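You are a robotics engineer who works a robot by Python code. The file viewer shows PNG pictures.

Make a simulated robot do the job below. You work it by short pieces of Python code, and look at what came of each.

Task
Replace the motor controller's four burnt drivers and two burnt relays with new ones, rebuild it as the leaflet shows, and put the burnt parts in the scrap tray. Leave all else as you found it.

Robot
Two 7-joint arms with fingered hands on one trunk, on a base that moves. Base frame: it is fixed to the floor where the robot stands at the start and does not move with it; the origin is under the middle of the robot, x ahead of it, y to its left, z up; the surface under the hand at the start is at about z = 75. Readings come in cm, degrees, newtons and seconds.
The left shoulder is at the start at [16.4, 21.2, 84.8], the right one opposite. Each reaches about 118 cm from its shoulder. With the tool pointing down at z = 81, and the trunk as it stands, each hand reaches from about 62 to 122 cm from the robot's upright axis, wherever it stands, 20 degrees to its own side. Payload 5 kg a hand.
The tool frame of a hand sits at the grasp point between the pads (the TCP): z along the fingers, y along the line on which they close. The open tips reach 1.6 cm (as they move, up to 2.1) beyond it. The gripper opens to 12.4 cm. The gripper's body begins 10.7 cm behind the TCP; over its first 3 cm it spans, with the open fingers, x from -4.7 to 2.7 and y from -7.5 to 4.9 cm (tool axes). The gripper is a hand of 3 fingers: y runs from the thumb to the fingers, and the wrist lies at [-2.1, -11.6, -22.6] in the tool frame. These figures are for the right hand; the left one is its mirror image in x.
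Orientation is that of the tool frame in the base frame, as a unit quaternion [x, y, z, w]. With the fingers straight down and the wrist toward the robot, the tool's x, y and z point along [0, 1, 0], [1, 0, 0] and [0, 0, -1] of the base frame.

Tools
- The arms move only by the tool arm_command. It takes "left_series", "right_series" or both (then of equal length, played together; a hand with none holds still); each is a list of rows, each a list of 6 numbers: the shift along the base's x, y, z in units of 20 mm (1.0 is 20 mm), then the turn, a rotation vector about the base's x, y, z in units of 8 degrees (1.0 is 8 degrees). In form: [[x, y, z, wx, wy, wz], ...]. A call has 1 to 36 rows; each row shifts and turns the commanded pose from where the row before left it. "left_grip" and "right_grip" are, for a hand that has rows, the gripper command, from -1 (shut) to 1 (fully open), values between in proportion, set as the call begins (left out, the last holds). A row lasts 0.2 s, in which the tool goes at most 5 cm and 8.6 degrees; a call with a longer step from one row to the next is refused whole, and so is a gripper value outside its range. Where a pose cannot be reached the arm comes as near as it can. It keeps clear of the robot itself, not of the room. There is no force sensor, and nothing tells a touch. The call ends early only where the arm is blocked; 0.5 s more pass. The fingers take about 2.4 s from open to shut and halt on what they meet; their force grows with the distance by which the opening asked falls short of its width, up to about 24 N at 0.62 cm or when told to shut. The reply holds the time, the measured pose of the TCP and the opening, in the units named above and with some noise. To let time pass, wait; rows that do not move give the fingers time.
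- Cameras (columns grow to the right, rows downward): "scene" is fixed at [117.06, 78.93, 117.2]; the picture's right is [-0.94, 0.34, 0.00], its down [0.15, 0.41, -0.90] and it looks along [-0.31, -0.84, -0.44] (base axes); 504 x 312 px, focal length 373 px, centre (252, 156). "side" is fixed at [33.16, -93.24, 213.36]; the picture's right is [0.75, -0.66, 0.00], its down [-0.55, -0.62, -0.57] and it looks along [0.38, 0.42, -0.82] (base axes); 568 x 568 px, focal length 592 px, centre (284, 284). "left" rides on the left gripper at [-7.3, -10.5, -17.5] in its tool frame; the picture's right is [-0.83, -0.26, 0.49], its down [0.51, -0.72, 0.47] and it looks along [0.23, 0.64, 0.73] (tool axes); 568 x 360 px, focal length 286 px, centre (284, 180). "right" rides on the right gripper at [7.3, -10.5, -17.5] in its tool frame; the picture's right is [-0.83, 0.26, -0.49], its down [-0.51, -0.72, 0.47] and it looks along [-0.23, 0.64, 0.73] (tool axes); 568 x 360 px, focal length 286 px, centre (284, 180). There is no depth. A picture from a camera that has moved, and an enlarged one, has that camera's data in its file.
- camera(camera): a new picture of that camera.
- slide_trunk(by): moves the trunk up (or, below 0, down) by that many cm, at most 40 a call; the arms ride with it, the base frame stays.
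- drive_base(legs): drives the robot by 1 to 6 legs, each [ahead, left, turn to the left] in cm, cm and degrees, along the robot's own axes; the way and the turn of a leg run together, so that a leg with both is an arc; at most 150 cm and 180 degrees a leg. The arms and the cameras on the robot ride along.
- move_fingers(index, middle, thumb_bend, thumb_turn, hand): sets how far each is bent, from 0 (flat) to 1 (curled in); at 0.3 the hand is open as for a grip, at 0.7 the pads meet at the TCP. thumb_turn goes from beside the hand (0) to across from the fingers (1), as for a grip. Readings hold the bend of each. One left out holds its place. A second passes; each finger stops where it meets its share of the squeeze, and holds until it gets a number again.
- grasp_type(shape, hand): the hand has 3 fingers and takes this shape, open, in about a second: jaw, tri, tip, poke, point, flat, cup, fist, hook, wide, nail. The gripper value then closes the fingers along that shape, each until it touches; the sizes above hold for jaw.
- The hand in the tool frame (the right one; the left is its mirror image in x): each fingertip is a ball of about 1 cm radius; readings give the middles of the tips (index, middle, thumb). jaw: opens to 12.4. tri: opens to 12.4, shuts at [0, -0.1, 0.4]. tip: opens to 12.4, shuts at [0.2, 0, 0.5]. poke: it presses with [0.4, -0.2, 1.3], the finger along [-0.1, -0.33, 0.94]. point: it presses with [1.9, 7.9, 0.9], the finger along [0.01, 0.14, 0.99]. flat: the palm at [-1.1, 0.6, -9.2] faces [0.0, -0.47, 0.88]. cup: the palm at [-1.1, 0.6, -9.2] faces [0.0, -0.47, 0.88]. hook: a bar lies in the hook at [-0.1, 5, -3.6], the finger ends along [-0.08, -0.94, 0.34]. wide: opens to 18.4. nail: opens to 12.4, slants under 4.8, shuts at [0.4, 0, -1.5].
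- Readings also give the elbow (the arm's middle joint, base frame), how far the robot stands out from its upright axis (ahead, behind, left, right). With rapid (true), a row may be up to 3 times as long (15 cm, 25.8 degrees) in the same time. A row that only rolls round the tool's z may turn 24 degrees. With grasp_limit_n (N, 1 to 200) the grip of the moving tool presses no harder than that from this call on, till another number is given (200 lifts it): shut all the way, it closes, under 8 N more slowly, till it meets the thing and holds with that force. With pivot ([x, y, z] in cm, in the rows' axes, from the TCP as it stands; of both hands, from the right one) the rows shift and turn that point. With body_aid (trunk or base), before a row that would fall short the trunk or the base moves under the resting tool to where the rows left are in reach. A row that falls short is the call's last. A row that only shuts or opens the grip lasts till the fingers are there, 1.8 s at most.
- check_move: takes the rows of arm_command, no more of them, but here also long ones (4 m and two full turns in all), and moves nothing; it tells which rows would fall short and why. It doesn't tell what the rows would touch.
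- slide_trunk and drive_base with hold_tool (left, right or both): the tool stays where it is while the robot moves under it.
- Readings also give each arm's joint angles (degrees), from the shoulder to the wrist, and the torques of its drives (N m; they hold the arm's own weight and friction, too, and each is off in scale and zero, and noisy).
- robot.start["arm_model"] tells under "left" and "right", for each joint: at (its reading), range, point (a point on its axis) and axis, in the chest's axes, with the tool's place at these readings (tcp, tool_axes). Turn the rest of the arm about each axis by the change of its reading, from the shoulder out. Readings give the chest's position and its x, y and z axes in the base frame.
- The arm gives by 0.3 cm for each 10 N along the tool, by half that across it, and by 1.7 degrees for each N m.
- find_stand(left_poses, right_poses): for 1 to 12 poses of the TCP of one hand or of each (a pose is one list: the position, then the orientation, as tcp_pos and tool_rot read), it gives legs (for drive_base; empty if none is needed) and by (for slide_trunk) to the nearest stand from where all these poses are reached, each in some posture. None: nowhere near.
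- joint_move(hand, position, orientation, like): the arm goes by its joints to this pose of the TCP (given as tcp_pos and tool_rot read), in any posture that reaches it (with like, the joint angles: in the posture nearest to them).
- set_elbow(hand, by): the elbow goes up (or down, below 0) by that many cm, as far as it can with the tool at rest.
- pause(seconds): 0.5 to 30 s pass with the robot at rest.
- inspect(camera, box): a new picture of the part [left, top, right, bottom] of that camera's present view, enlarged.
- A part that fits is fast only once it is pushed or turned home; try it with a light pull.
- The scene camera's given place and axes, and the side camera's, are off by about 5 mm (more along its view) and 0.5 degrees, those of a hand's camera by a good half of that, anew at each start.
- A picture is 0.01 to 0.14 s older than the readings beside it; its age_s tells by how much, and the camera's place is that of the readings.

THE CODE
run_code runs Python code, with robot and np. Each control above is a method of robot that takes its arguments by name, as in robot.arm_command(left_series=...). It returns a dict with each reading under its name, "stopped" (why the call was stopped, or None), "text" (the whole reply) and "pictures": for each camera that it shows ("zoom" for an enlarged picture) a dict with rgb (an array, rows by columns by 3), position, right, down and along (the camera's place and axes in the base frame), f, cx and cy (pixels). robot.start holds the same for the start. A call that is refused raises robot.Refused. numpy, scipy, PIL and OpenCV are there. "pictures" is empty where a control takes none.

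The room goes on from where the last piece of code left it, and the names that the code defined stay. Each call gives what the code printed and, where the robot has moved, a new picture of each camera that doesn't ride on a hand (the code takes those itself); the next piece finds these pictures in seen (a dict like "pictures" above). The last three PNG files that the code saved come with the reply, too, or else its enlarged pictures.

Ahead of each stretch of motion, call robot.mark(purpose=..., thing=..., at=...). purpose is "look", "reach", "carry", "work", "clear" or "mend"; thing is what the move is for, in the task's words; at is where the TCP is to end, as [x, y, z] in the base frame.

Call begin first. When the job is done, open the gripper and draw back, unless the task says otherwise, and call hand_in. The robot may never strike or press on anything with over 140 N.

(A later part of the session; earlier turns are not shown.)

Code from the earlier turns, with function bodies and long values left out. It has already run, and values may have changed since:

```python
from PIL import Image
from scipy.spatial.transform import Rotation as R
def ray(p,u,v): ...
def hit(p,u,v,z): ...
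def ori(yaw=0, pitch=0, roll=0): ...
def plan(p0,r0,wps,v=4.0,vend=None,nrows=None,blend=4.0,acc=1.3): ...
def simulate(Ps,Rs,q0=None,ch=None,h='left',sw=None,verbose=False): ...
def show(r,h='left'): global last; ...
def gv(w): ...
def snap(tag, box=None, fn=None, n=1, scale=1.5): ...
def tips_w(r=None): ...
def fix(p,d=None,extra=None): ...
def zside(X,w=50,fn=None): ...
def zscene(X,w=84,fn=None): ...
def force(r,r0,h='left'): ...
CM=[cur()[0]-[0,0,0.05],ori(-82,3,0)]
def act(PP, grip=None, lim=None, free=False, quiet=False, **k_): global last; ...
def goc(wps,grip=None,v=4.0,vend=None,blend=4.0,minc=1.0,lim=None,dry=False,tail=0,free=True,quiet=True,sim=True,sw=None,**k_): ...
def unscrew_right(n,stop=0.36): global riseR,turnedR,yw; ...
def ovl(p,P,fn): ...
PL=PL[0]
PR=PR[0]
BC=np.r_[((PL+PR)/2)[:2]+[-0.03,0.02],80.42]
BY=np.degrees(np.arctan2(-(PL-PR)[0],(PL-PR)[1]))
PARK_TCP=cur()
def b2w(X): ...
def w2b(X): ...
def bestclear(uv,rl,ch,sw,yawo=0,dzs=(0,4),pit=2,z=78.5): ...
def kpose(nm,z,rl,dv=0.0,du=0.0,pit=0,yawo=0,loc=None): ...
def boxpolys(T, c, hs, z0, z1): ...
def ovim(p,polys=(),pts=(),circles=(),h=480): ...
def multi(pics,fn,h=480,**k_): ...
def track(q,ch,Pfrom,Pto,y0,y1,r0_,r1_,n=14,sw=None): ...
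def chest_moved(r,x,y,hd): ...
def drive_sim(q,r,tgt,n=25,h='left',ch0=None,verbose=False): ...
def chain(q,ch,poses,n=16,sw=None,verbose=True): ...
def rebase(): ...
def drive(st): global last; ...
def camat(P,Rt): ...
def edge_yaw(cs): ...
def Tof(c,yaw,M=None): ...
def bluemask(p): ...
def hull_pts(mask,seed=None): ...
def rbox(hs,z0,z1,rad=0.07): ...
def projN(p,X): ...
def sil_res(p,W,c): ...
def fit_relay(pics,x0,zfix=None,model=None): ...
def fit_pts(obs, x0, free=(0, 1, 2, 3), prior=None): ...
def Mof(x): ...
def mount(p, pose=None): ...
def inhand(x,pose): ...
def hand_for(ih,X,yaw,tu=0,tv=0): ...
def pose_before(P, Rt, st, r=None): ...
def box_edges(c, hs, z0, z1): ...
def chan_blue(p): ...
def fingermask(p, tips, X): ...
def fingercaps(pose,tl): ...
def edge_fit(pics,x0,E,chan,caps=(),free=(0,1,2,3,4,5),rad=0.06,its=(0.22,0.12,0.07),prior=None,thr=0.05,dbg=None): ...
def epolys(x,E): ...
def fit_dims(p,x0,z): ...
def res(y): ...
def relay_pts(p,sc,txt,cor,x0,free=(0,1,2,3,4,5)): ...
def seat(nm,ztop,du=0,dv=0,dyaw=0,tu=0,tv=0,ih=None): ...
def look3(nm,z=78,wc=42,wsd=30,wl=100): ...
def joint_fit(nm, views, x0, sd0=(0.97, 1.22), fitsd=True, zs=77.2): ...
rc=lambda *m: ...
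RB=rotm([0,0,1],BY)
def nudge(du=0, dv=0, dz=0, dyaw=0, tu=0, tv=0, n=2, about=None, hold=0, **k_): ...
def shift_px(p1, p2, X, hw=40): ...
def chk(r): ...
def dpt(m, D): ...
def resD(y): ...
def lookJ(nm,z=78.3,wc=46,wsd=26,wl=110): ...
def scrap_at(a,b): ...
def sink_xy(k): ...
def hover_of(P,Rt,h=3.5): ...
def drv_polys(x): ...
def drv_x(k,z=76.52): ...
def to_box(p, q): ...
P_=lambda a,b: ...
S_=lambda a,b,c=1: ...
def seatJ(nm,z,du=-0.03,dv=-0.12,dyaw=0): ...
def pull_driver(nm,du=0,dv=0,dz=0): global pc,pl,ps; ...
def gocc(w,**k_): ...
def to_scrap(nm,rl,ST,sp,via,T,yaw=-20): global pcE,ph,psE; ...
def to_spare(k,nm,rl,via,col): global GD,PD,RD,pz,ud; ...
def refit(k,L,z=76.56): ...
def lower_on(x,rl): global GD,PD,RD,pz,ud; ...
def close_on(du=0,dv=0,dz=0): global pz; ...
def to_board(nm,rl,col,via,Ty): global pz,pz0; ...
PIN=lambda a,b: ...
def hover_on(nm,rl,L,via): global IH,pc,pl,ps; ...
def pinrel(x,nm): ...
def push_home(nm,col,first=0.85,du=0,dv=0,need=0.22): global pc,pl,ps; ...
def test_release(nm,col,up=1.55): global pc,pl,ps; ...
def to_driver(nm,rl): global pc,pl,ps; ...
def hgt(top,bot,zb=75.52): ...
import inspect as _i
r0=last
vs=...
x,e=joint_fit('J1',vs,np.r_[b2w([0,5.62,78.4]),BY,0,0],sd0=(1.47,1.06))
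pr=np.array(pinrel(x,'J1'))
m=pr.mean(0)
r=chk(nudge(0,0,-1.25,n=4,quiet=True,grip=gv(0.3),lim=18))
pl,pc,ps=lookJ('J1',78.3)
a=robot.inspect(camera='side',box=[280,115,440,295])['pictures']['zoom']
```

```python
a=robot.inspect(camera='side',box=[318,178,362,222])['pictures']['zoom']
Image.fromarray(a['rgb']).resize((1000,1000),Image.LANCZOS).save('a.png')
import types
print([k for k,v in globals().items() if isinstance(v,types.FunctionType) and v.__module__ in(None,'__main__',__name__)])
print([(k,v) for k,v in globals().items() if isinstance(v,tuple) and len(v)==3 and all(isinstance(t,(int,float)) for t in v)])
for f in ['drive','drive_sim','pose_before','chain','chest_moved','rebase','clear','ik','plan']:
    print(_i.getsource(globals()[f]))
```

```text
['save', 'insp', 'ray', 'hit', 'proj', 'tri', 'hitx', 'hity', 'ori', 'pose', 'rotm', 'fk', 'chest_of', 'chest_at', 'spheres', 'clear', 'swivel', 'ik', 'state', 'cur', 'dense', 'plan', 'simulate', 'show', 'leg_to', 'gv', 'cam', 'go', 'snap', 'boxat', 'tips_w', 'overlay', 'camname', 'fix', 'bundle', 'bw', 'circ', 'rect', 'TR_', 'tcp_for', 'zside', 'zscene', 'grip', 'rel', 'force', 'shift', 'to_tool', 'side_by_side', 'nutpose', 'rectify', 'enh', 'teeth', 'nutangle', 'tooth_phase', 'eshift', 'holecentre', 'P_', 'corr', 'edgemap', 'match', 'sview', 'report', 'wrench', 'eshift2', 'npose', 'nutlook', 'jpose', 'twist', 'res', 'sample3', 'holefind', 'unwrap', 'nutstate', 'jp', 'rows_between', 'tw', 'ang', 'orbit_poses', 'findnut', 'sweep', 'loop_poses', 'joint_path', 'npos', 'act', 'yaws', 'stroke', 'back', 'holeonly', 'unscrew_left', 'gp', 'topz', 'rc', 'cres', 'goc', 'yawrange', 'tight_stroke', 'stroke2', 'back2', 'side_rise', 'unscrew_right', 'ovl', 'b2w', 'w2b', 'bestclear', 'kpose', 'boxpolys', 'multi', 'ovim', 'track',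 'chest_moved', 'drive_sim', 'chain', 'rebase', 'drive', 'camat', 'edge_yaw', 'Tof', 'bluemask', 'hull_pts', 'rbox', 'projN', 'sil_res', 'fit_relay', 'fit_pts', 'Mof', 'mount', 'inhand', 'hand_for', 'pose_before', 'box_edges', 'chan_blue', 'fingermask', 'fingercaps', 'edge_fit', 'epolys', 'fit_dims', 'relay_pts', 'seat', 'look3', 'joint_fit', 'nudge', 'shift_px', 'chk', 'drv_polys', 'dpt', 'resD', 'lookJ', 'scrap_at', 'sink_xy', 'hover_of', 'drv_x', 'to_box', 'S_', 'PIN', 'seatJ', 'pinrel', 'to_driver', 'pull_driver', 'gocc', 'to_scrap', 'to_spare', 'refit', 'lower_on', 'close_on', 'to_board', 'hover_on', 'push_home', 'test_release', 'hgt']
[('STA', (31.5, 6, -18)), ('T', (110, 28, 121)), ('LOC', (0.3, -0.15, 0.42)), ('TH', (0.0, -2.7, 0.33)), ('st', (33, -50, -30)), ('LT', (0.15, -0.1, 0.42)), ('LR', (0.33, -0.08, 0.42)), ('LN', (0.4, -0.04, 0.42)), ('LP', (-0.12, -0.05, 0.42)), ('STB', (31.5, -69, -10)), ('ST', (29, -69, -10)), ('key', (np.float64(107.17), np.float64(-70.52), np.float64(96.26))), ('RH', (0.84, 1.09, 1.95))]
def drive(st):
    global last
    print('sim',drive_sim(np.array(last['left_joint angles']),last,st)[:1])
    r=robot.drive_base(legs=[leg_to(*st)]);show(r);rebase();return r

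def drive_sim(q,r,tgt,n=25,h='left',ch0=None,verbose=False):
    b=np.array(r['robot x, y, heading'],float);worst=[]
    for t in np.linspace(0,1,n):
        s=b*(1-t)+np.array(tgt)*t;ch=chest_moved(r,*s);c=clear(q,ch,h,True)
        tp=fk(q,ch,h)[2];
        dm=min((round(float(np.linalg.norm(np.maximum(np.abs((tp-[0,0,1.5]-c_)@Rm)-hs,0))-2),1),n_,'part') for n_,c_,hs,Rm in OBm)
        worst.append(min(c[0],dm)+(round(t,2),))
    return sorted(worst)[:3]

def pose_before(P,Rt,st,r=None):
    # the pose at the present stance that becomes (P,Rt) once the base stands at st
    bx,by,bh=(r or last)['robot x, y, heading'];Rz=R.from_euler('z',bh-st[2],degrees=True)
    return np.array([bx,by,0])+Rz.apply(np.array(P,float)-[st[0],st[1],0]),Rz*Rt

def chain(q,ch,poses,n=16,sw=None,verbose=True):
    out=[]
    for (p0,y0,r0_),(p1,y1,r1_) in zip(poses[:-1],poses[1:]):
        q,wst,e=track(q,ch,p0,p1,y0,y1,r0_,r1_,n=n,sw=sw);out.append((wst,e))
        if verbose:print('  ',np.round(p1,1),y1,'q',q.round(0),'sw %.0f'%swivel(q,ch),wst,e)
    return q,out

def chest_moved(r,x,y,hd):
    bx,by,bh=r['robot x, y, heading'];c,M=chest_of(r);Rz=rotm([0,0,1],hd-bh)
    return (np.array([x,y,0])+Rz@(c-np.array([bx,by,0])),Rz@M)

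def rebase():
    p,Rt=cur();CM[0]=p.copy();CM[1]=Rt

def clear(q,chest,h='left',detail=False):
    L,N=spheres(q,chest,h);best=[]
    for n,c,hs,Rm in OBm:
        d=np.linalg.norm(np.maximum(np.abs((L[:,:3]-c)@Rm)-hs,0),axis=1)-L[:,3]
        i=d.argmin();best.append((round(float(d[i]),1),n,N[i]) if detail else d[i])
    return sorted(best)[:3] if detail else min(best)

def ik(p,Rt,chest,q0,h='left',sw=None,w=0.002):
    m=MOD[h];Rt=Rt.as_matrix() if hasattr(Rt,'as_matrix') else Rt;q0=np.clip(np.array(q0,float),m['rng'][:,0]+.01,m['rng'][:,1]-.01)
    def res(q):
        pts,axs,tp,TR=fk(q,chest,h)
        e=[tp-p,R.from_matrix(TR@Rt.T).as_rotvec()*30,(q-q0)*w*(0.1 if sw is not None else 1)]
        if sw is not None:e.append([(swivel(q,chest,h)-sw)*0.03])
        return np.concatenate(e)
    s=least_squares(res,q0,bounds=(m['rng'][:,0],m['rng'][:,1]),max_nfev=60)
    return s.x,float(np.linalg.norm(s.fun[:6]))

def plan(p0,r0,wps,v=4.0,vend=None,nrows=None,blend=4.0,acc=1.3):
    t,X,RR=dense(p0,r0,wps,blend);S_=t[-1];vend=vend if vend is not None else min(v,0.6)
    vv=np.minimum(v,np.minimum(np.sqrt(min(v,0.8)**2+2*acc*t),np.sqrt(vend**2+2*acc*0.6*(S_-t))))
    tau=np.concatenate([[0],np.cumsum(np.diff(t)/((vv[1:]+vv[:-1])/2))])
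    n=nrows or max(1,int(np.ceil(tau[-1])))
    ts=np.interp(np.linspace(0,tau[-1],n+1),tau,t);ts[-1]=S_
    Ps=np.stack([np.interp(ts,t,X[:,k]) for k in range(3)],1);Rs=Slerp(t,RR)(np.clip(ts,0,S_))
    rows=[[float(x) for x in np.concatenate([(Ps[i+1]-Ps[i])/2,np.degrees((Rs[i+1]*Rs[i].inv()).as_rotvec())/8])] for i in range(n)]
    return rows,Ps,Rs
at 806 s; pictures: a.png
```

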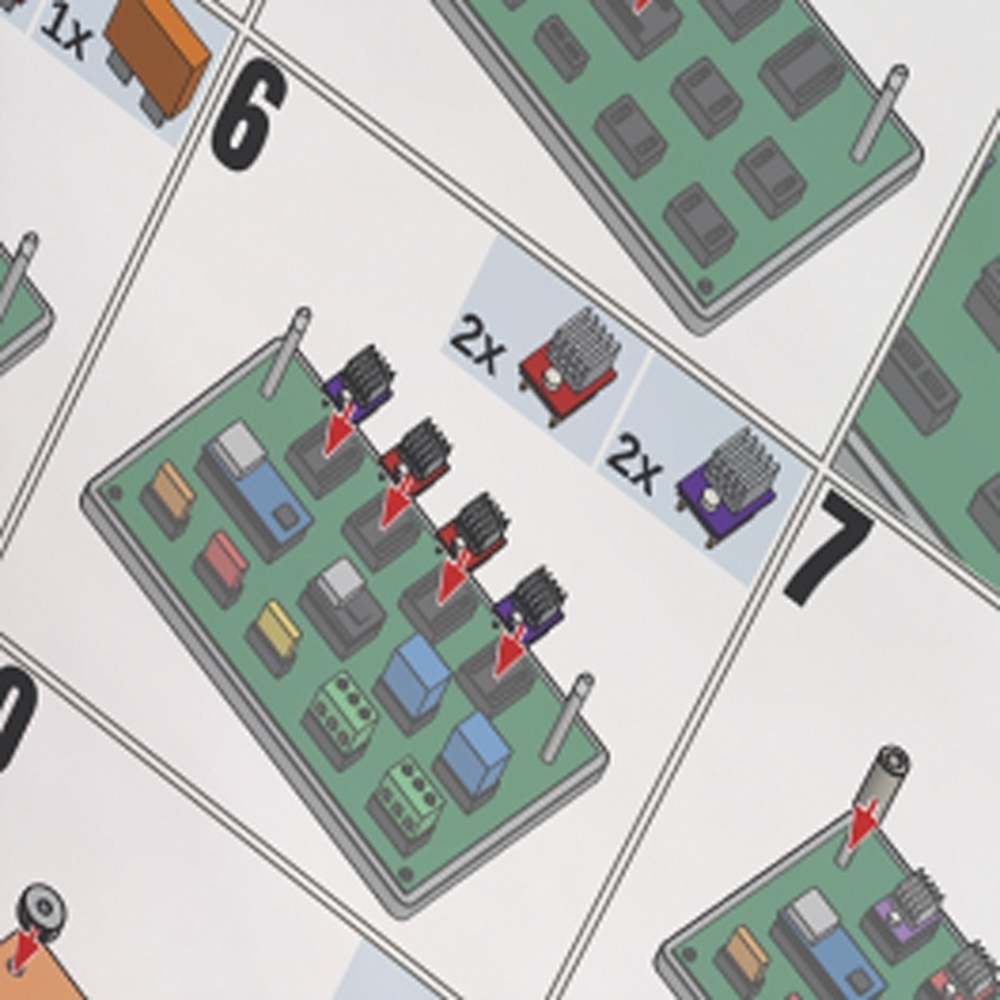

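```python
print(PARK_TCP,CM[0])
RP=ori(-0.2,1,0);PK=np.array([126.97,57.0,77.15])
for via in ([(127.6,27.5,84.5),(126.6,33,88),(126.6,50,88),(126.9,57,83)],[(127.6,27.5,84.5),(126.6,33,86),(126.8,52,84)]):
    w_=[(np.array(v,float),ori(BY*(57-v[1])/30,0.5,0)) for v in via]+[(PK+[0,0,3],RP),(PK,RP)]
    rows,Ps,Rs=plan(CM[0],CM[1],w_,v=4.0,vend=0.4,blend=4)
    print(simulate(Ps,Rs,verbose=True))
    print(robot.check_move(left_series=rows)['text'])
a=robot.inspect(camera='side',box=[150,55,230,135])['pictures']['zoom']
Image.fromarray(a['rgb']).resize((1000,1000),Image.LANCZOS).save('a.png')
```

```text
(array([126.97,  57.  ,  77.15]), Rotation.from_matrix(array([[ 0.004,  1.   ,  0.014],
                            [ 1.   , -0.004, -0.   ],
                            [ 0.   ,  0.014, -1.   ]]))) [128.54   26.858  79.463]
1 [128.279  27.036  80.858] [ 117.   55. -122.   79.   58.  -35.   64.] 0.0 26 [(3.5, 'lamp1', 'hand'), (3.8, 'book', 'fore5')]
2 [127.794  27.538  83.392] [ 120.   57. -122.   81.   61.  -35.   59.] 0.0 24 [(2.2, 'lamp1', 'hand'), (5.5, 'book', 'wrist')]
3 [127.178  29.82   85.976] [ 122.   60. -122.   83.   63.  -37.   55.] 0.0 23 [(3.1, 'lamp1', 'hand'), (6.3, 'book', 'wrist')]
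4 [126.714  33.273  87.601] [ 124.   64. -122.   84.   66.  -37.   52.] 0.0 22 [(5.9, 'lamp1', 'hand'), (6.5, 'book', 'hand')]
5 [126.6   37.11  88.  ] [ 125.   66. -123.   83.   68.  -36.   47.] 0.0 21 [(6.7, 'book', 'hand'), (8.1, 'wall', 'hand')]
6 [126.6    41.072  88.   ] [ 125.   69. -123.   81.   71.  -35.   43.] 0.0 21 [(5.9, 'book', 'cam'), (8.1, 'wall', 'hand')]
7 [126.6    45.034  88.   ] [ 125.   71. -123.   79.   74.  -34.   37.] 0.0 21 [(5.8, 'book', 'cam'), (8.2, 'wall', 'hand')]
8 [126.62   48.891  87.674] [ 124.   72. -123.   76.   78.  -33.   32.] 0.0 21 [(5.9, 'book', 'cam'), (8.1, 'wall', 'hand')]
9 [126.705  52.392  86.243] [ 122.   72. -123.   73.   83.  -31.   27.] 0.0 23 [(6.5, 'book', 'cam'), (8.1, 'wall', 'hand')]
10 [126.835  55.491  84.078] [ 119.   72. -122.   68.   88.  -28.   21.] 0.0 25 [(7.5, 'redbox', 'thumb'), (7.9, 'book', 'cam')]
11 [126.93   56.994  81.778] [ 116.   71. -122.   65.   92.  -25.   17.] 0.0 27 [(5.7, 'redbox', 'thumb'), (7.9, 'wall', 'hand')]
12 [126.968  57.     79.473] [ 113.   70. -122.   64.   94.  -22.   17.] 0.0 30 [(4.1, 'redbox', 'thumb'), (7.9, 'wall', 'hand')]
13 [126.97   57.     77.929] [ 111.   69. -122.   62.   95.  -21.   16.] 0.0 31 [(3.3, 'redbox', 'thumb'), (7.7, 'desk', 'hand')]
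14 [126.97  57.    77.15] [ 110.   69. -121.   62.   96.  -20.   16.] 0.0 32 [(3.1, 'redbox', 'thumb'), (6.9, 'desk', 'hand')]
(array([ 110.467,   68.659, -121.481,   61.718,   96.023,  -20.242,   15.577]), ((2.2, 'lamp1', 'hand'), 2, 0.0), 0.0)
every row is in reach
left fingertips at the last pose, as now bent (base frame): [[129.2, 56.8, 76.6], [126.4, 58.3, 83.0], [124.6, 57.0, 76.8]]
1 [128.279  27.037  80.862] [ 117.   55. -122.   79.   58.  -35.   64.] 0.0 26 [(3.5, 'lamp1', 'hand'), (3.8, 'book', 'fore5')]
2 [127.787  27.571  83.34 ] [ 120.   57. -122.   81.   61.  -35.   59.] 0.0 24 [(2.3, 'lamp1', 'hand'), (5.5, 'book', 'wrist')]
3 [127.115  30.169  85.228] [ 122.   60. -122.   83.   63.  -36.   56.] 0.0 23 [(3.4, 'lamp1', 'hand'), (5.5, 'book', 'wrist')]
4 [126.668  34.     85.782] [ 123.   64. -123.   83.   65.  -35.   52.] 0.0 23 [(5.1, 'book', 'wrist'), (6.5, 'lamp1', 'hand')]
5 [126.652  37.934  85.481] [ 123.   66. -123.   81.   67.  -34.   48.] 0.0 23 [(4.9, 'book', 'wrist'), (8.1, 'wall', 'hand')]
6 [126.694  41.883  85.065] [ 122.   68. -124.   79.   71.  -32.   43.] 0.0 24 [(3.7, 'book', 'cam'), (8.1, 'wall', 'hand')]
7 [126.735  45.832  84.649] [ 122.   69. -124.   77.   75.  -30.   38.] 0.0 24 [(3.4, 'book', 'cam'), (8.0, 'redbox', 'thumb')]
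8 [126.778  49.766  84.2  ] [ 121.   71. -123.   74.   80.  -29.   32.] 0.0 25 [(4.0, 'book', 'cam'), (7.6, 'redbox', 'thumb')]
9 [126.846  53.208  82.939] [ 119.   71. -123.   70.   85.  -27.   26.] 0.0 26 [(5.8, 'book', 'cam'), (6.6, 'redbox', 'thumb')]
10 [126.926  55.693  81.156] [ 116.   71. -122.   66.   90.  -24.   20.] 0.0 28 [(5.2, 'redbox', 'thumb'), (7.6, 'book', 'cam')]
11 [126.967  56.908  79.436] [ 113.   70. -121.   64.   94.  -22.   17.] 0.0 29 [(4.1, 'redbox', 'thumb'), (7.9, 'wall', 'hand')]
12 [126.97   57.     77.932] [ 111.   69. -121.   62.   95.  -21.   16.] 0.0 31 [(3.3, 'redbox', 'thumb'), (7.7, 'desk', 'hand')]
13 [126.97  57.    77.15] [ 110.   69. -121.   62.   96.  -20.   16.] 0.0 31 [(3.1, 'redbox', 'thumb'), (6.9, 'desk', 'hand')]
(array([ 110.297,   68.696, -121.195,   61.718,   95.877,  -20.32 ,   15.6  ]), ((2.3, 'lamp1', 'hand'), 2, 0.0), 0.0)
every row is in reach
left fingertips at the last pose, as now bent (base frame): [[129.1, 56.8, 76.6], [126.4, 58.3, 83.0], [124.5, 57.0, 76.8]]
at 806 s; pictures: scene, side, a.png
```

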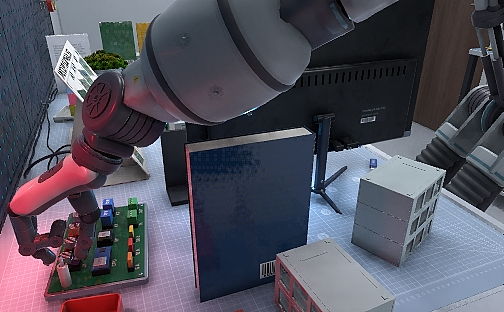

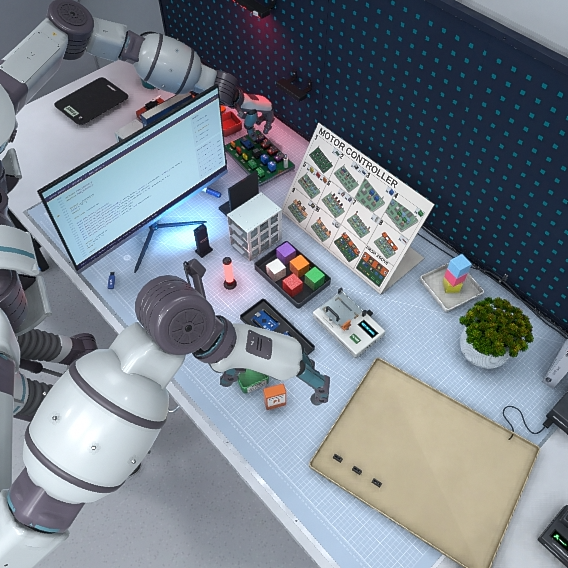

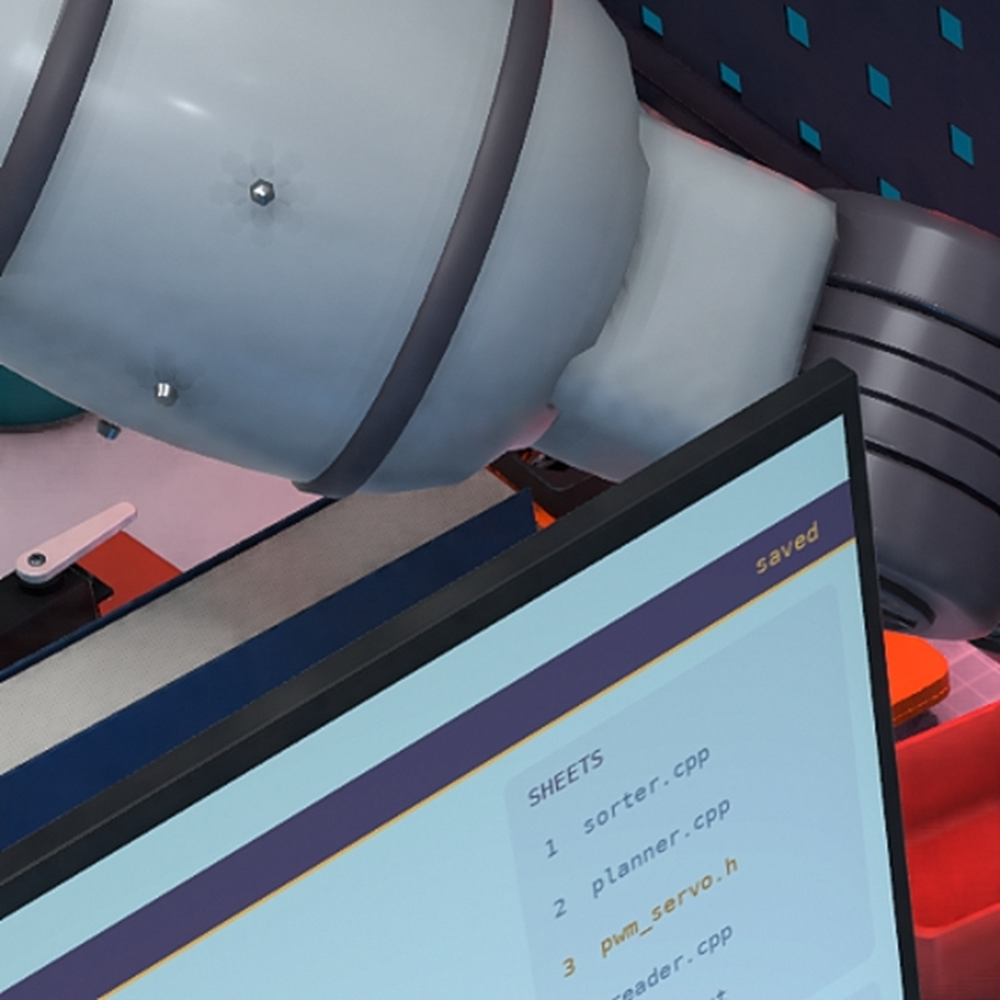

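```python
robot.mark(purpose='reach',thing='bridge with its two fans',at=[127.0,57.0,77.2])
w_=[(np.array(v,float),ori(BY*(57-v[1])/30,0.5,0)) for v in [(127.5,27.3,84.5),(126.6,33,88),(126.6,50,88)]]+[(np.array([126.9,57,85.0]),RP)]
r=gocc(w_,blend=4)
r=robot.grasp_type(shape='jaw',hand='left');show(r)
p=snap('br_hover',fn='l.png',scale=2)
pc=zscene(b2w([-4,0,77]),w=130);ps=zside(b2w([-4,0,77]),w=75)
multi([pc,ps],'b.png',h=720)
```

```text
plan 12 rows; min clearance ((2.2, 'lamp1', 'hand'), 2, 0.0) ik err 0.0 q end [ 120.   73. -122.   68.   90.  -28.   18.]
t 808.8 stopped None | tcp [126.69  57.14  84.97] yaw -0.2 z [ 0.023 -0.009 -1.   ] | w 2.71 q [119.1, 73.5, -120.0, 67.7, 90.5, -28.3, 17.5] sw 24 [(8.1, 'wall', 'hand'), (8.2, 'redbox', 'thumb')]
   tips [[-0.23, 2.22, 0.54], [1.24, -0.39, -5.69], [0.04, -2.42, 0.26]] tq [27.02, -3.63, 14.34, -1.68, 0.09, 1.04, 0.26] base [31.65, 6.82, -17.9] chest [36.15, 5.33, 126.48]
   t 808.8 err [-0.21  0.14 -0.03] [-0.5 -0.3  0. ] w 2.71 stopped None sw 24
t 809.7 stopped None | tcp [126.7   57.09  84.97] yaw -0.3 z [ 0.021 -0.004 -1.   ] | w 12.1 q [119.1, 73.5, -120.0, 67.8, 90.3, -28.3, 17.6] sw 24 [(8.1, 'wall', 'hand'), (8.2, 'redbox', 'thumb')]
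   tips [[-0.86, 7.01, 0.4], [1.57, 6.84, 0.55], [0.01, -7.22, 0.2]] tq [27.44, -2.9, 15.07, -2.83, -0.02, 1.07, 0.17] base [31.65, 6.82, -17.9] chest [36.16, 5.3, 126.48]
at 810 s; pictures: scene, side, l.png, b.png
```

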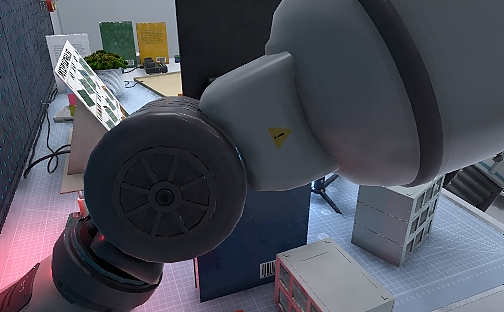

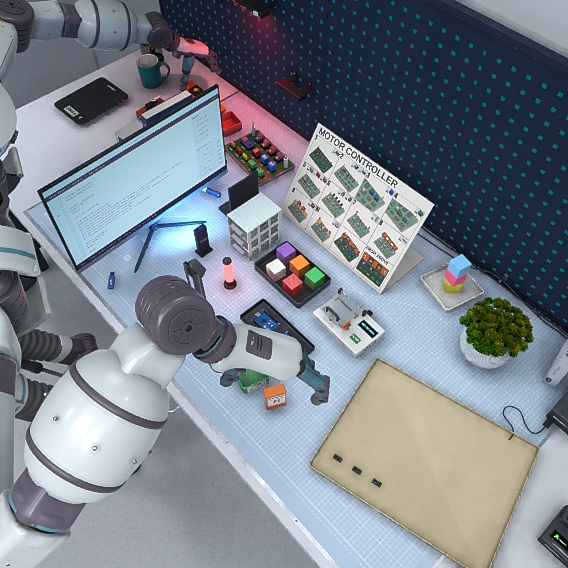

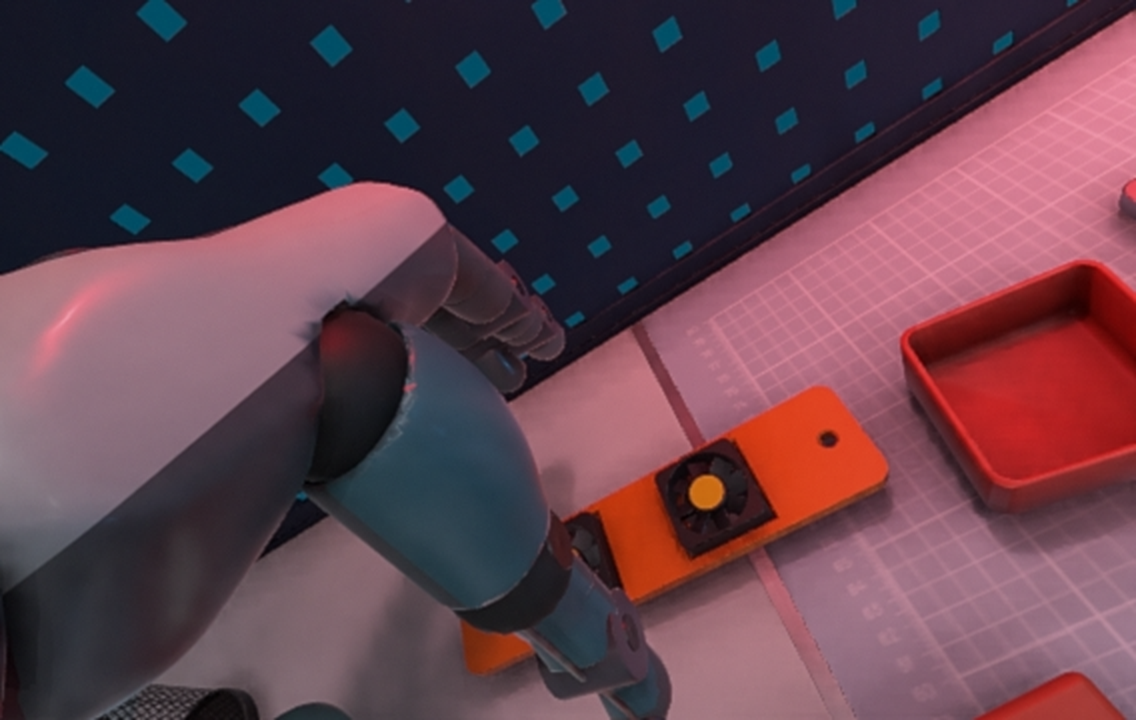

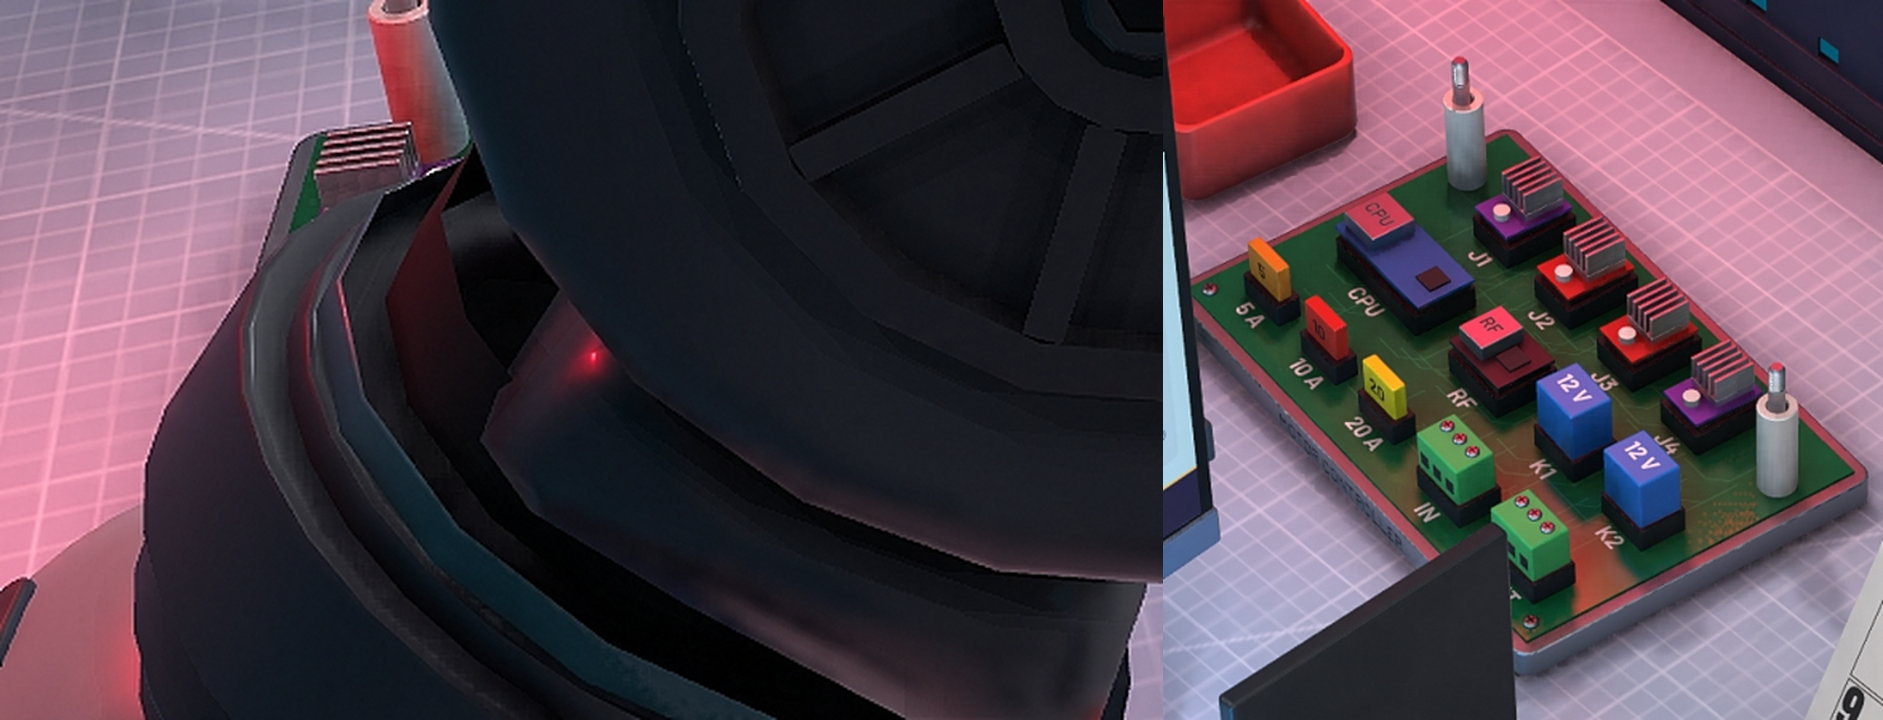

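```python
pf=fix(p)
for nm,uv in dict(hole=(828,438),rear1=(790,399),rear2=(620,490),front1=(860,494),front2=(650,594),end1=(845,405),end2=(880,455),farL=(461,625),farF=(500,664)).items():
    print(nm,np.round(hit(pf,uv[0]/2,uv[1]/2,77.06),2))
print('fan hub',hit(pf,707/2,492/2,77.9).round(2))
```

```text
hole [126.9   47.82  77.06]
rear1 [129.43  48.22  77.06]
rear2 [129.48  57.55  77.06]
front1 [124.18  48.05  77.06]
front2 [124.26  57.91  77.06]
end1 [127.89  46.42  77.06]
end2 [125.23  46.52  77.06]
farL [127.01  68.13  77.06]
farF [124.38  66.2   77.06]
fan hub [126.87  53.5   77.9 ]
at 810 s; pictures: none, as the robot has not moved
```

```python
RP=ori(-0.3,1,0);PK=np.array([126.92,57.03,77.17])
r=chk(goc([(PK+[0,0,2.5],RP),(PK,RP)],v=2.0,vend=0.4,blend=2,grip=gv(6.6),lim=14,quiet=False))
p=snap('br_low',fn='l.png',scale=2);print(tips_w().round(2))
ps=zside(np.array([127,57,77]),w=50);multi([ps],'b.png',h=600)
```

```text
plan 6 rows; min clearance ((3.0, 'redbox', 'thumb'), 6, 0.0) ik err 0.0 q end [ 110.   69. -120.   62.   96.  -21.   15.]
t 811.3 stopped None | tcp [126.91  57.14  77.14] yaw -0.3 z [ 0.018  0.001 -1.   ] | w 6.64 q [108.4, 68.8, -118.8, 61.4, 94.9, -20.6, 15.7] sw 31 [(3.1, 'redbox', 'thumb'), (7.0, 'desk', 'hand')]
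   tips [[-0.83, 4.21, 0.47], [1.57, 4.3, 0.5], [0.0, -4.39, 0.25]] tq [28.35, 3.8, 12.75, -3.65, 0.0, 1.17, 0.16] base [31.65, 6.82, -17.9] chest [36.22, 5.4, 127.01]
   t 811.3 err [-0.01  0.11 -0.03] [ 0.1 -0.1 -0. ] w 6.64 stopped None sw 31
[[131.12  56.29  76.75]
 [131.23  58.69  76.72]
 [122.53  57.17  76.81]]
at 811 s; pictures: scene, side, l.png, b.png
```

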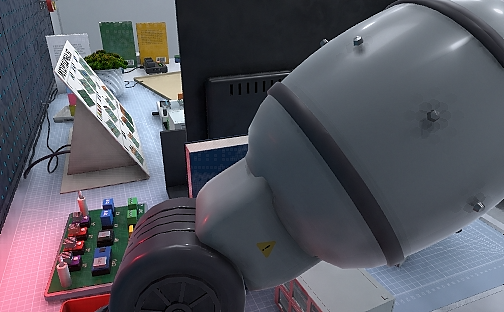

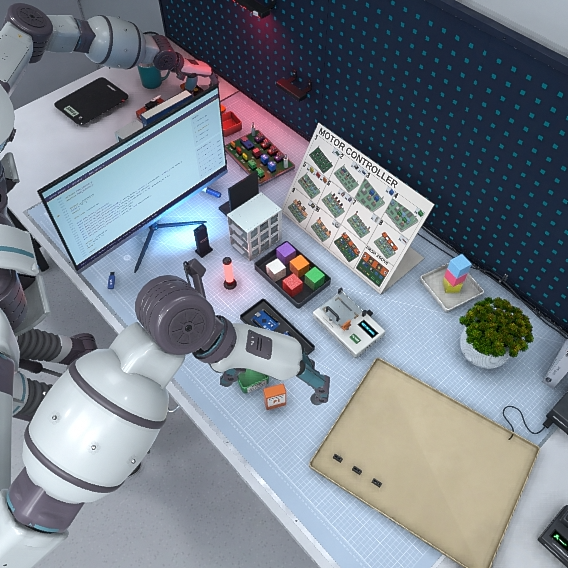

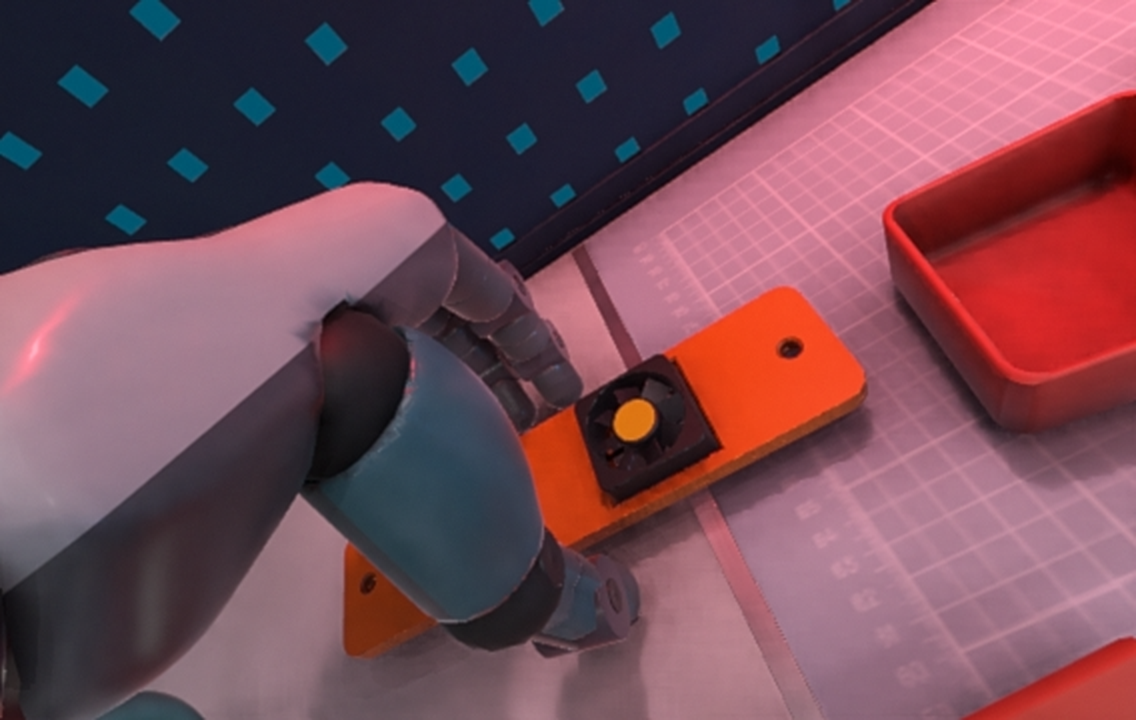

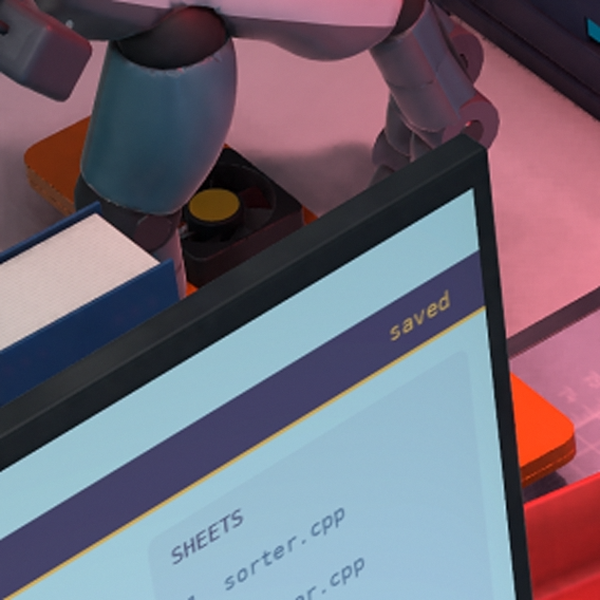

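```python
pf=fix(p)
print(hit(pf,790.5/2,348/2,77.06).round(2),hit(pf,367.5/2,584/2,77.06).round(2))
HR=[395.2,174.0];HL=[183.7,292.0]
def holes(tag):
    a=snap(tag+'R',[395-28,174-18,395+28,174+18]);b=snap(tag+'L',[184-28,292-18,184+28,292+18]);return a,b
hR0,hL0=holes('h0')
r=chk(act([tuple(CM)],grip=gv(3.6),lim=14))
hR1,hL1=holes('h1');p=snap('br_closed',fn='l.png',scale=2)
multi([hR0,hR1],'a.png',h=400);multi([hL0,hL1],'b.png',h=400);print(tips_w().round(2))
```

```text
[126.99  48.01  77.06] [127.15  67.02  77.06]
t 812.5 stopped None | tcp [126.91  57.13  77.13] yaw -0.3 z [ 0.018  0.001 -1.   ] | w 4.72 q [108.4, 68.8, -118.8, 61.5, 94.8, -20.6, 15.8] sw 31 [(3.1, 'redbox', 'thumb'), (6.9, 'desk', 'hand')]
   tips [[-0.76, 3.19, 0.53], [1.58, 3.27, 0.51], [0.01, -3.49, 0.29]] tq [28.58, 4.02, 13.5, -3.94, 0.22, 1.12, 0.12] base [31.65, 6.82, -17.9] chest [36.23, 5.39, 127.01]
   t 812.5 err [-0.01  0.06 -0.03] [ 0.1 -0.  -0. ] w 4.72 stopped None sw 31
[[130.1   56.35  76.66]
 [130.2   58.69  76.68]
 [123.43  57.16  76.78]]
at 813 s; pictures: scene, side, l.png, a.png, b.png
```

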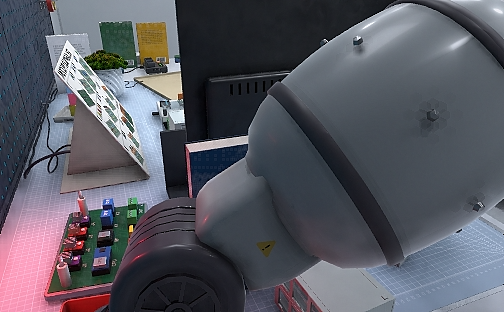

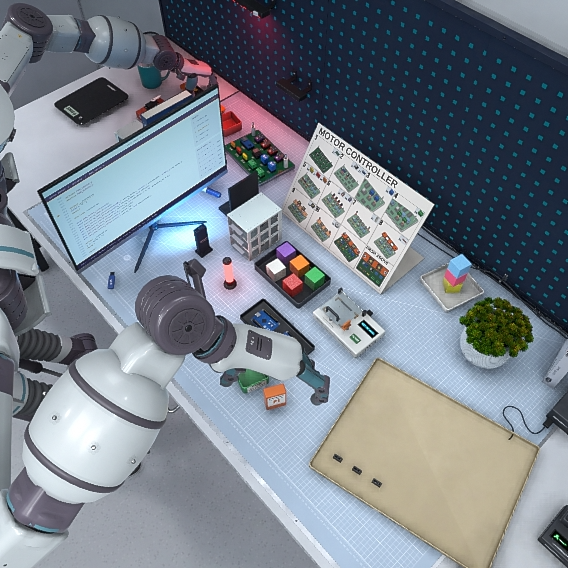

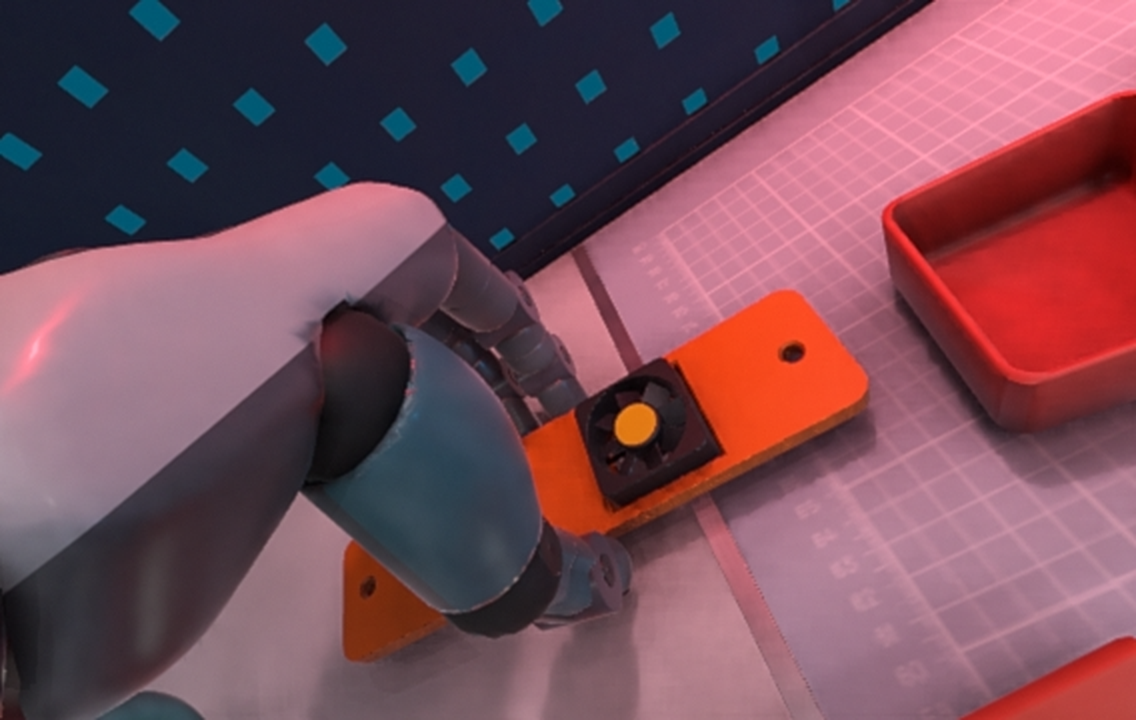

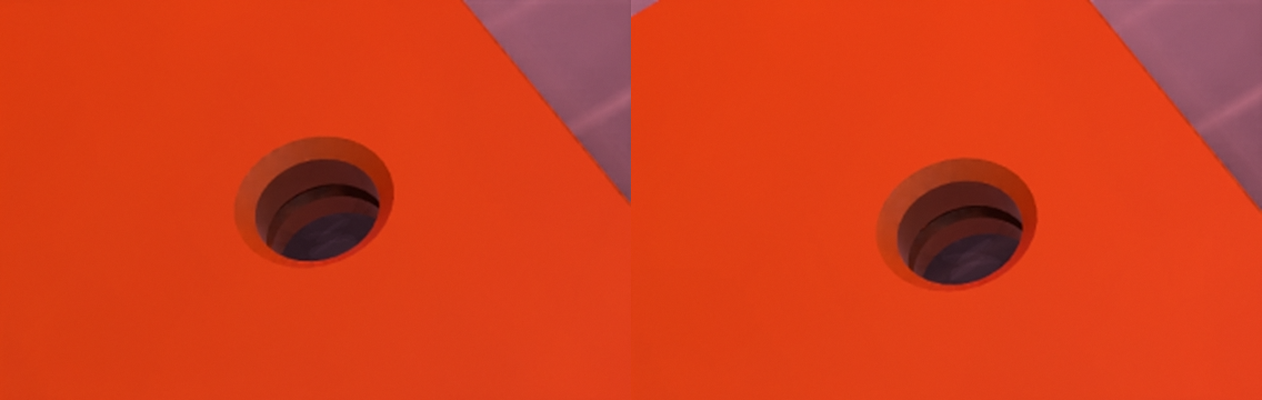

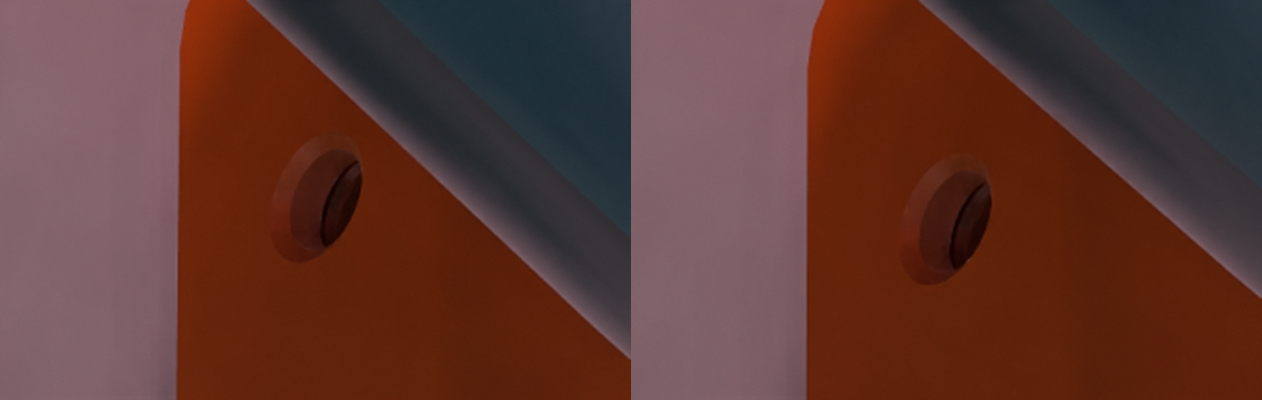

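```python
def hole_rays(a,b,uvR,uvL,scale):
    out=[]
    for pic,uv in((a,uvR),(b,uvL)):
        m=mount(pic);out.append(ray(m,uv[0]/scale,uv[1]/scale))
    return out
sc_=400/360
(oR,dR_),(oL,dL_)=hole_rays(hR1,hL1,(957-631,224),(945-631,219),sc_)
for z in (77.06,77.15,77.25,77.35):
    a=oR+dR_*(z-oR[2])/dR_[2];b=oL+dL_*(z-oL[2])/dL_[2];print(z,a.round(2),b.round(2),np.linalg.norm(a-b).round(2),np.degrees(np.arctan2(-(b-a)[0],(b-a)[1])).round(2))
print(np.linalg.norm(np.array(PL)-np.array(PR)),PL,PR,BC)
```

```text
77.06 [126.79  47.85  77.06] [126.91  66.81  77.06] 18.97 -0.35
77.15 [126.73  47.86  77.15] [126.85  66.73  77.15] 18.87 -0.35
77.25 [126.67  47.87  77.25] [126.79  66.63  77.25] 18.76 -0.35
77.35 [126.61  47.88  77.35] [126.72  66.53  77.35] 18.65 -0.35
18.809191369189612 [128.431  30.52   81.641] [126.56   11.804  81.63 ] [127.466  21.182  80.42 ]
at 813 s; pictures: none, as the robot has not moved
```

```python
z=77.18;aR=oR+dR_*(z-oR[2])/dR_[2];aL=oL+dL_*(z-oL[2])/dL_[2]
tp,Rt=hR1['tool'];bR=Rt.inv().apply(aR-tp);bL=Rt.inv().apply(aL-tp);print(bR,bL)
byaw=np.degrees(np.arctan2(-(aL-aR)[0],(aL-aR)[1]));RBH=R.from_euler('z',BY-byaw,degrees=True)*Rt
def bridge_at(ztop,du=0,dv=0):
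    c=(np.array(PL)+np.array(PR))/2+RB@[du,dv,0];c[2]=ztop
    return c-RBH.apply((bR+bL)/2),RBH
HVB=bridge_at(82.85);print(HVB[0],(RBH*ori(BY,1,0).inv()).as_rotvec(degrees=True))
w_=[(CM[0]+[0,0,7.5],CM[1]),(np.array([126.9,36,85.2]),ori(-3,1,0)),(HVB[0]+[-0.3,2.0,1.2],RBH),HVB]
rows,Ps,Rs=plan(CM[0],CM[1],w_,v=3.0,vend=0.4,blend=3.5)
print(simulate(Ps,Rs,verbose=True));print(robot.check_move(left_series=rows)['text'])
```

```text
[-9.269 -0.141 -0.066] [ 9.566 -0.132 -0.038]
[127.618  21.001  82.8  ] [ 0.078 -0.061  0.029]
1 [126.916  57.069  78.576] [ 110.   70. -119.   63.   94.  -22.   16.] 0.0 29 [(3.6, 'redbox', 'thumb'), (7.9, 'wall', 'hand')]
2 [126.916  57.068  81.201] [ 113.   71. -119.   65.   92.  -25.   17.] 0.0 27 [(5.2, 'redbox', 'thumb'), (7.9, 'wall', 'hand')]
3 [126.916  56.428  83.53 ] [ 116.   72. -119.   67.   89.  -27.   19.] 0.0 25 [(7.0, 'redbox', 'thumb'), (7.9, 'wall', 'hand')]
4 [126.915  54.544  84.645] [ 117.   73. -119.   70.   85.  -29.   23.] 0.0 23 [(7.3, 'book', 'cam'), (7.9, 'wall', 'hand')]
5 [126.912  51.672  84.798] [ 118.   72. -119.   72.   80.  -29.   29.] 0.0 23 [(5.3, 'book', 'cam'), (7.9, 'wall', 'hand')]
6 [126.91   48.721  84.874] [ 118.   71. -119.   75.   76.  -30.   34.] 0.0 22 [(3.9, 'book', 'cam'), (7.9, 'wall', 'hand')]
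7 [126.908  45.77   84.949] [ 119.   70. -119.   77.   72.  -31.   39.] 0.0 22 [(3.6, 'book', 'cam'), (7.9, 'wall', 'hand')]
8 [126.905  42.819  85.025] [ 119.   69. -119.   79.   69.  -33.   43.] 0.0 22 [(3.6, 'book', 'cam'), (7.9, 'wall', 'hand')]
9 [126.903  39.868  85.101] [ 119.   67. -119.   80.   66.  -34.   47.] 0.0 21 [(4.4, 'book', 'cam'), (7.9, 'wall', 'hand')]
10 [126.916  36.92   85.12 ] [ 119.   66. -118.   81.   64.  -35.   51.] 0.0 21 [(4.4, 'book', 'wrist'), (7.9, 'wall', 'hand')]
11 [126.97   33.976  84.995] [ 118.   64. -118.   82.   62.  -36.   54.] 0.0 21 [(4.3, 'book', 'wrist'), (6.5, 'lamp1', 'hand')]
12 [127.06   31.037  84.742] [ 118.   62. -118.   83.   60.  -37.   57.] 0.0 21 [(4.2, 'lamp1', 'hand'), (4.6, 'book', 'wrist')]
13 [127.154  28.1    84.471] [ 117.   59. -117.   83.   59.  -38.   59.] 0.0 21 [(2.6, 'lamp1', 'hand'), (5.6, 'book', 'wrist')]
14 [127.247  25.218  84.205] [ 117.   57. -117.   83.   58.  -39.   61.] 0.0 21 [(2.2, 'lamp1', 'hand'), (6.1, 'monitor', 'cam')]
15 [127.351  22.994  83.86 ] [ 116.   55. -117.   83.   57.  -39.   63.] 0.0 21 [(2.2, 'lamp1', 'hand'), (5.9, 'monitor', 'cam')]
16 [127.52   21.657  83.194] [ 116.   54. -117.   82.   56.  -39.   64.] 0.0 21 [(2.4, 'lamp1', 'hand'), (5.7, 'monitor', 'wrist')]
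17 [127.618  21.001  82.8  ] [ 115.   53. -116.   81.   56.  -39.   65.] 0.0 21 [(2.5, 'lamp1', 'hand'), (5.4, 'monitor', 'wrist')]
(array([ 115.181,   53.23 , -116.455,   81.461,   55.701,  -39.288,   64.589]), ((2.2, 'lamp1', 'hand'), 14, 0.0), 0.0)
every row is in reach
left fingertips at the last pose, as now bent (base frame): [[130.8, 19.8, 82.4], [131.0, 22.2, 82.4], [124.2, 21.3, 82.3]]
at 813 s; pictures: scene, side
```

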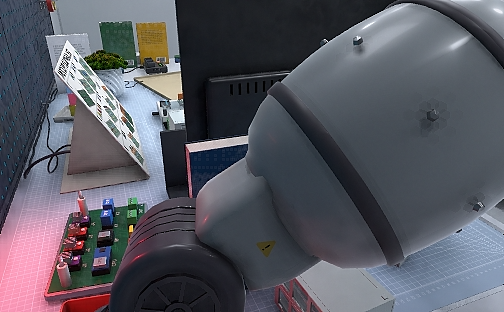

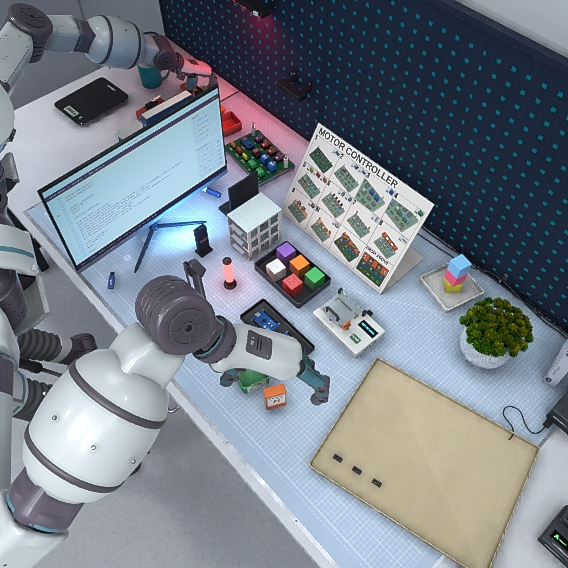

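```python
def postpics():
    return [zscene(np.array(PL),w=40),zside(np.array(PL),w=24),zscene(np.array(PR),w=40),zside(np.array(PR),w=24)]
REFP=postpics()
robot.mark(purpose='carry',thing='bridge with its two fans back onto the posts',at=[127.6,21.0,80.7])
r=gocc(w_,v=3.0,vend=0.4,blend=3.5)
NOW=postpics();hR2,hL2=holes('h2');p=snap('br_hv',fn='l.png',scale=2)
multi(REFP[:2]+NOW[:2],'a.png',h=370);multi(REFP[2:]+NOW[2:],'b.png',h=370)
```

```text
plan 17 rows; min clearance ((2.2, 'lamp1', 'hand'), 14, 0.0) ik err 0.0 q end [ 115.   53. -116.   81.   56.  -39.   65.]
t 816.5 stopped None | tcp [127.8   20.92  82.6 ] yaw -5.7 z [ 0.014 -0.001 -1.   ] | w 4.61 q [117.0, 52.9, -118.4, 81.5, 56.7, -38.9, 64.9] sw 22 [(2.6, 'lamp1', 'hand'), (5.4, 'monitor', 'wrist')]
   tips [[-0.83, 3.09, 0.51], [1.57, 3.28, 0.48], [-0.03, -3.55, 0.36]] tq [38.98, -0.48, 17.12, -1.34, -0.6, 0.7, 0.1] base [31.65, 6.82, -17.9] chest [36.24, 5.38, 126.54]
   t 816.5 err [ 0.18 -0.08 -0.2 ] [-0.   0.2  0. ] w 4.61 stopped None sw 22
at 817 s; pictures: scene, side, l.png, a.png, b.png
```

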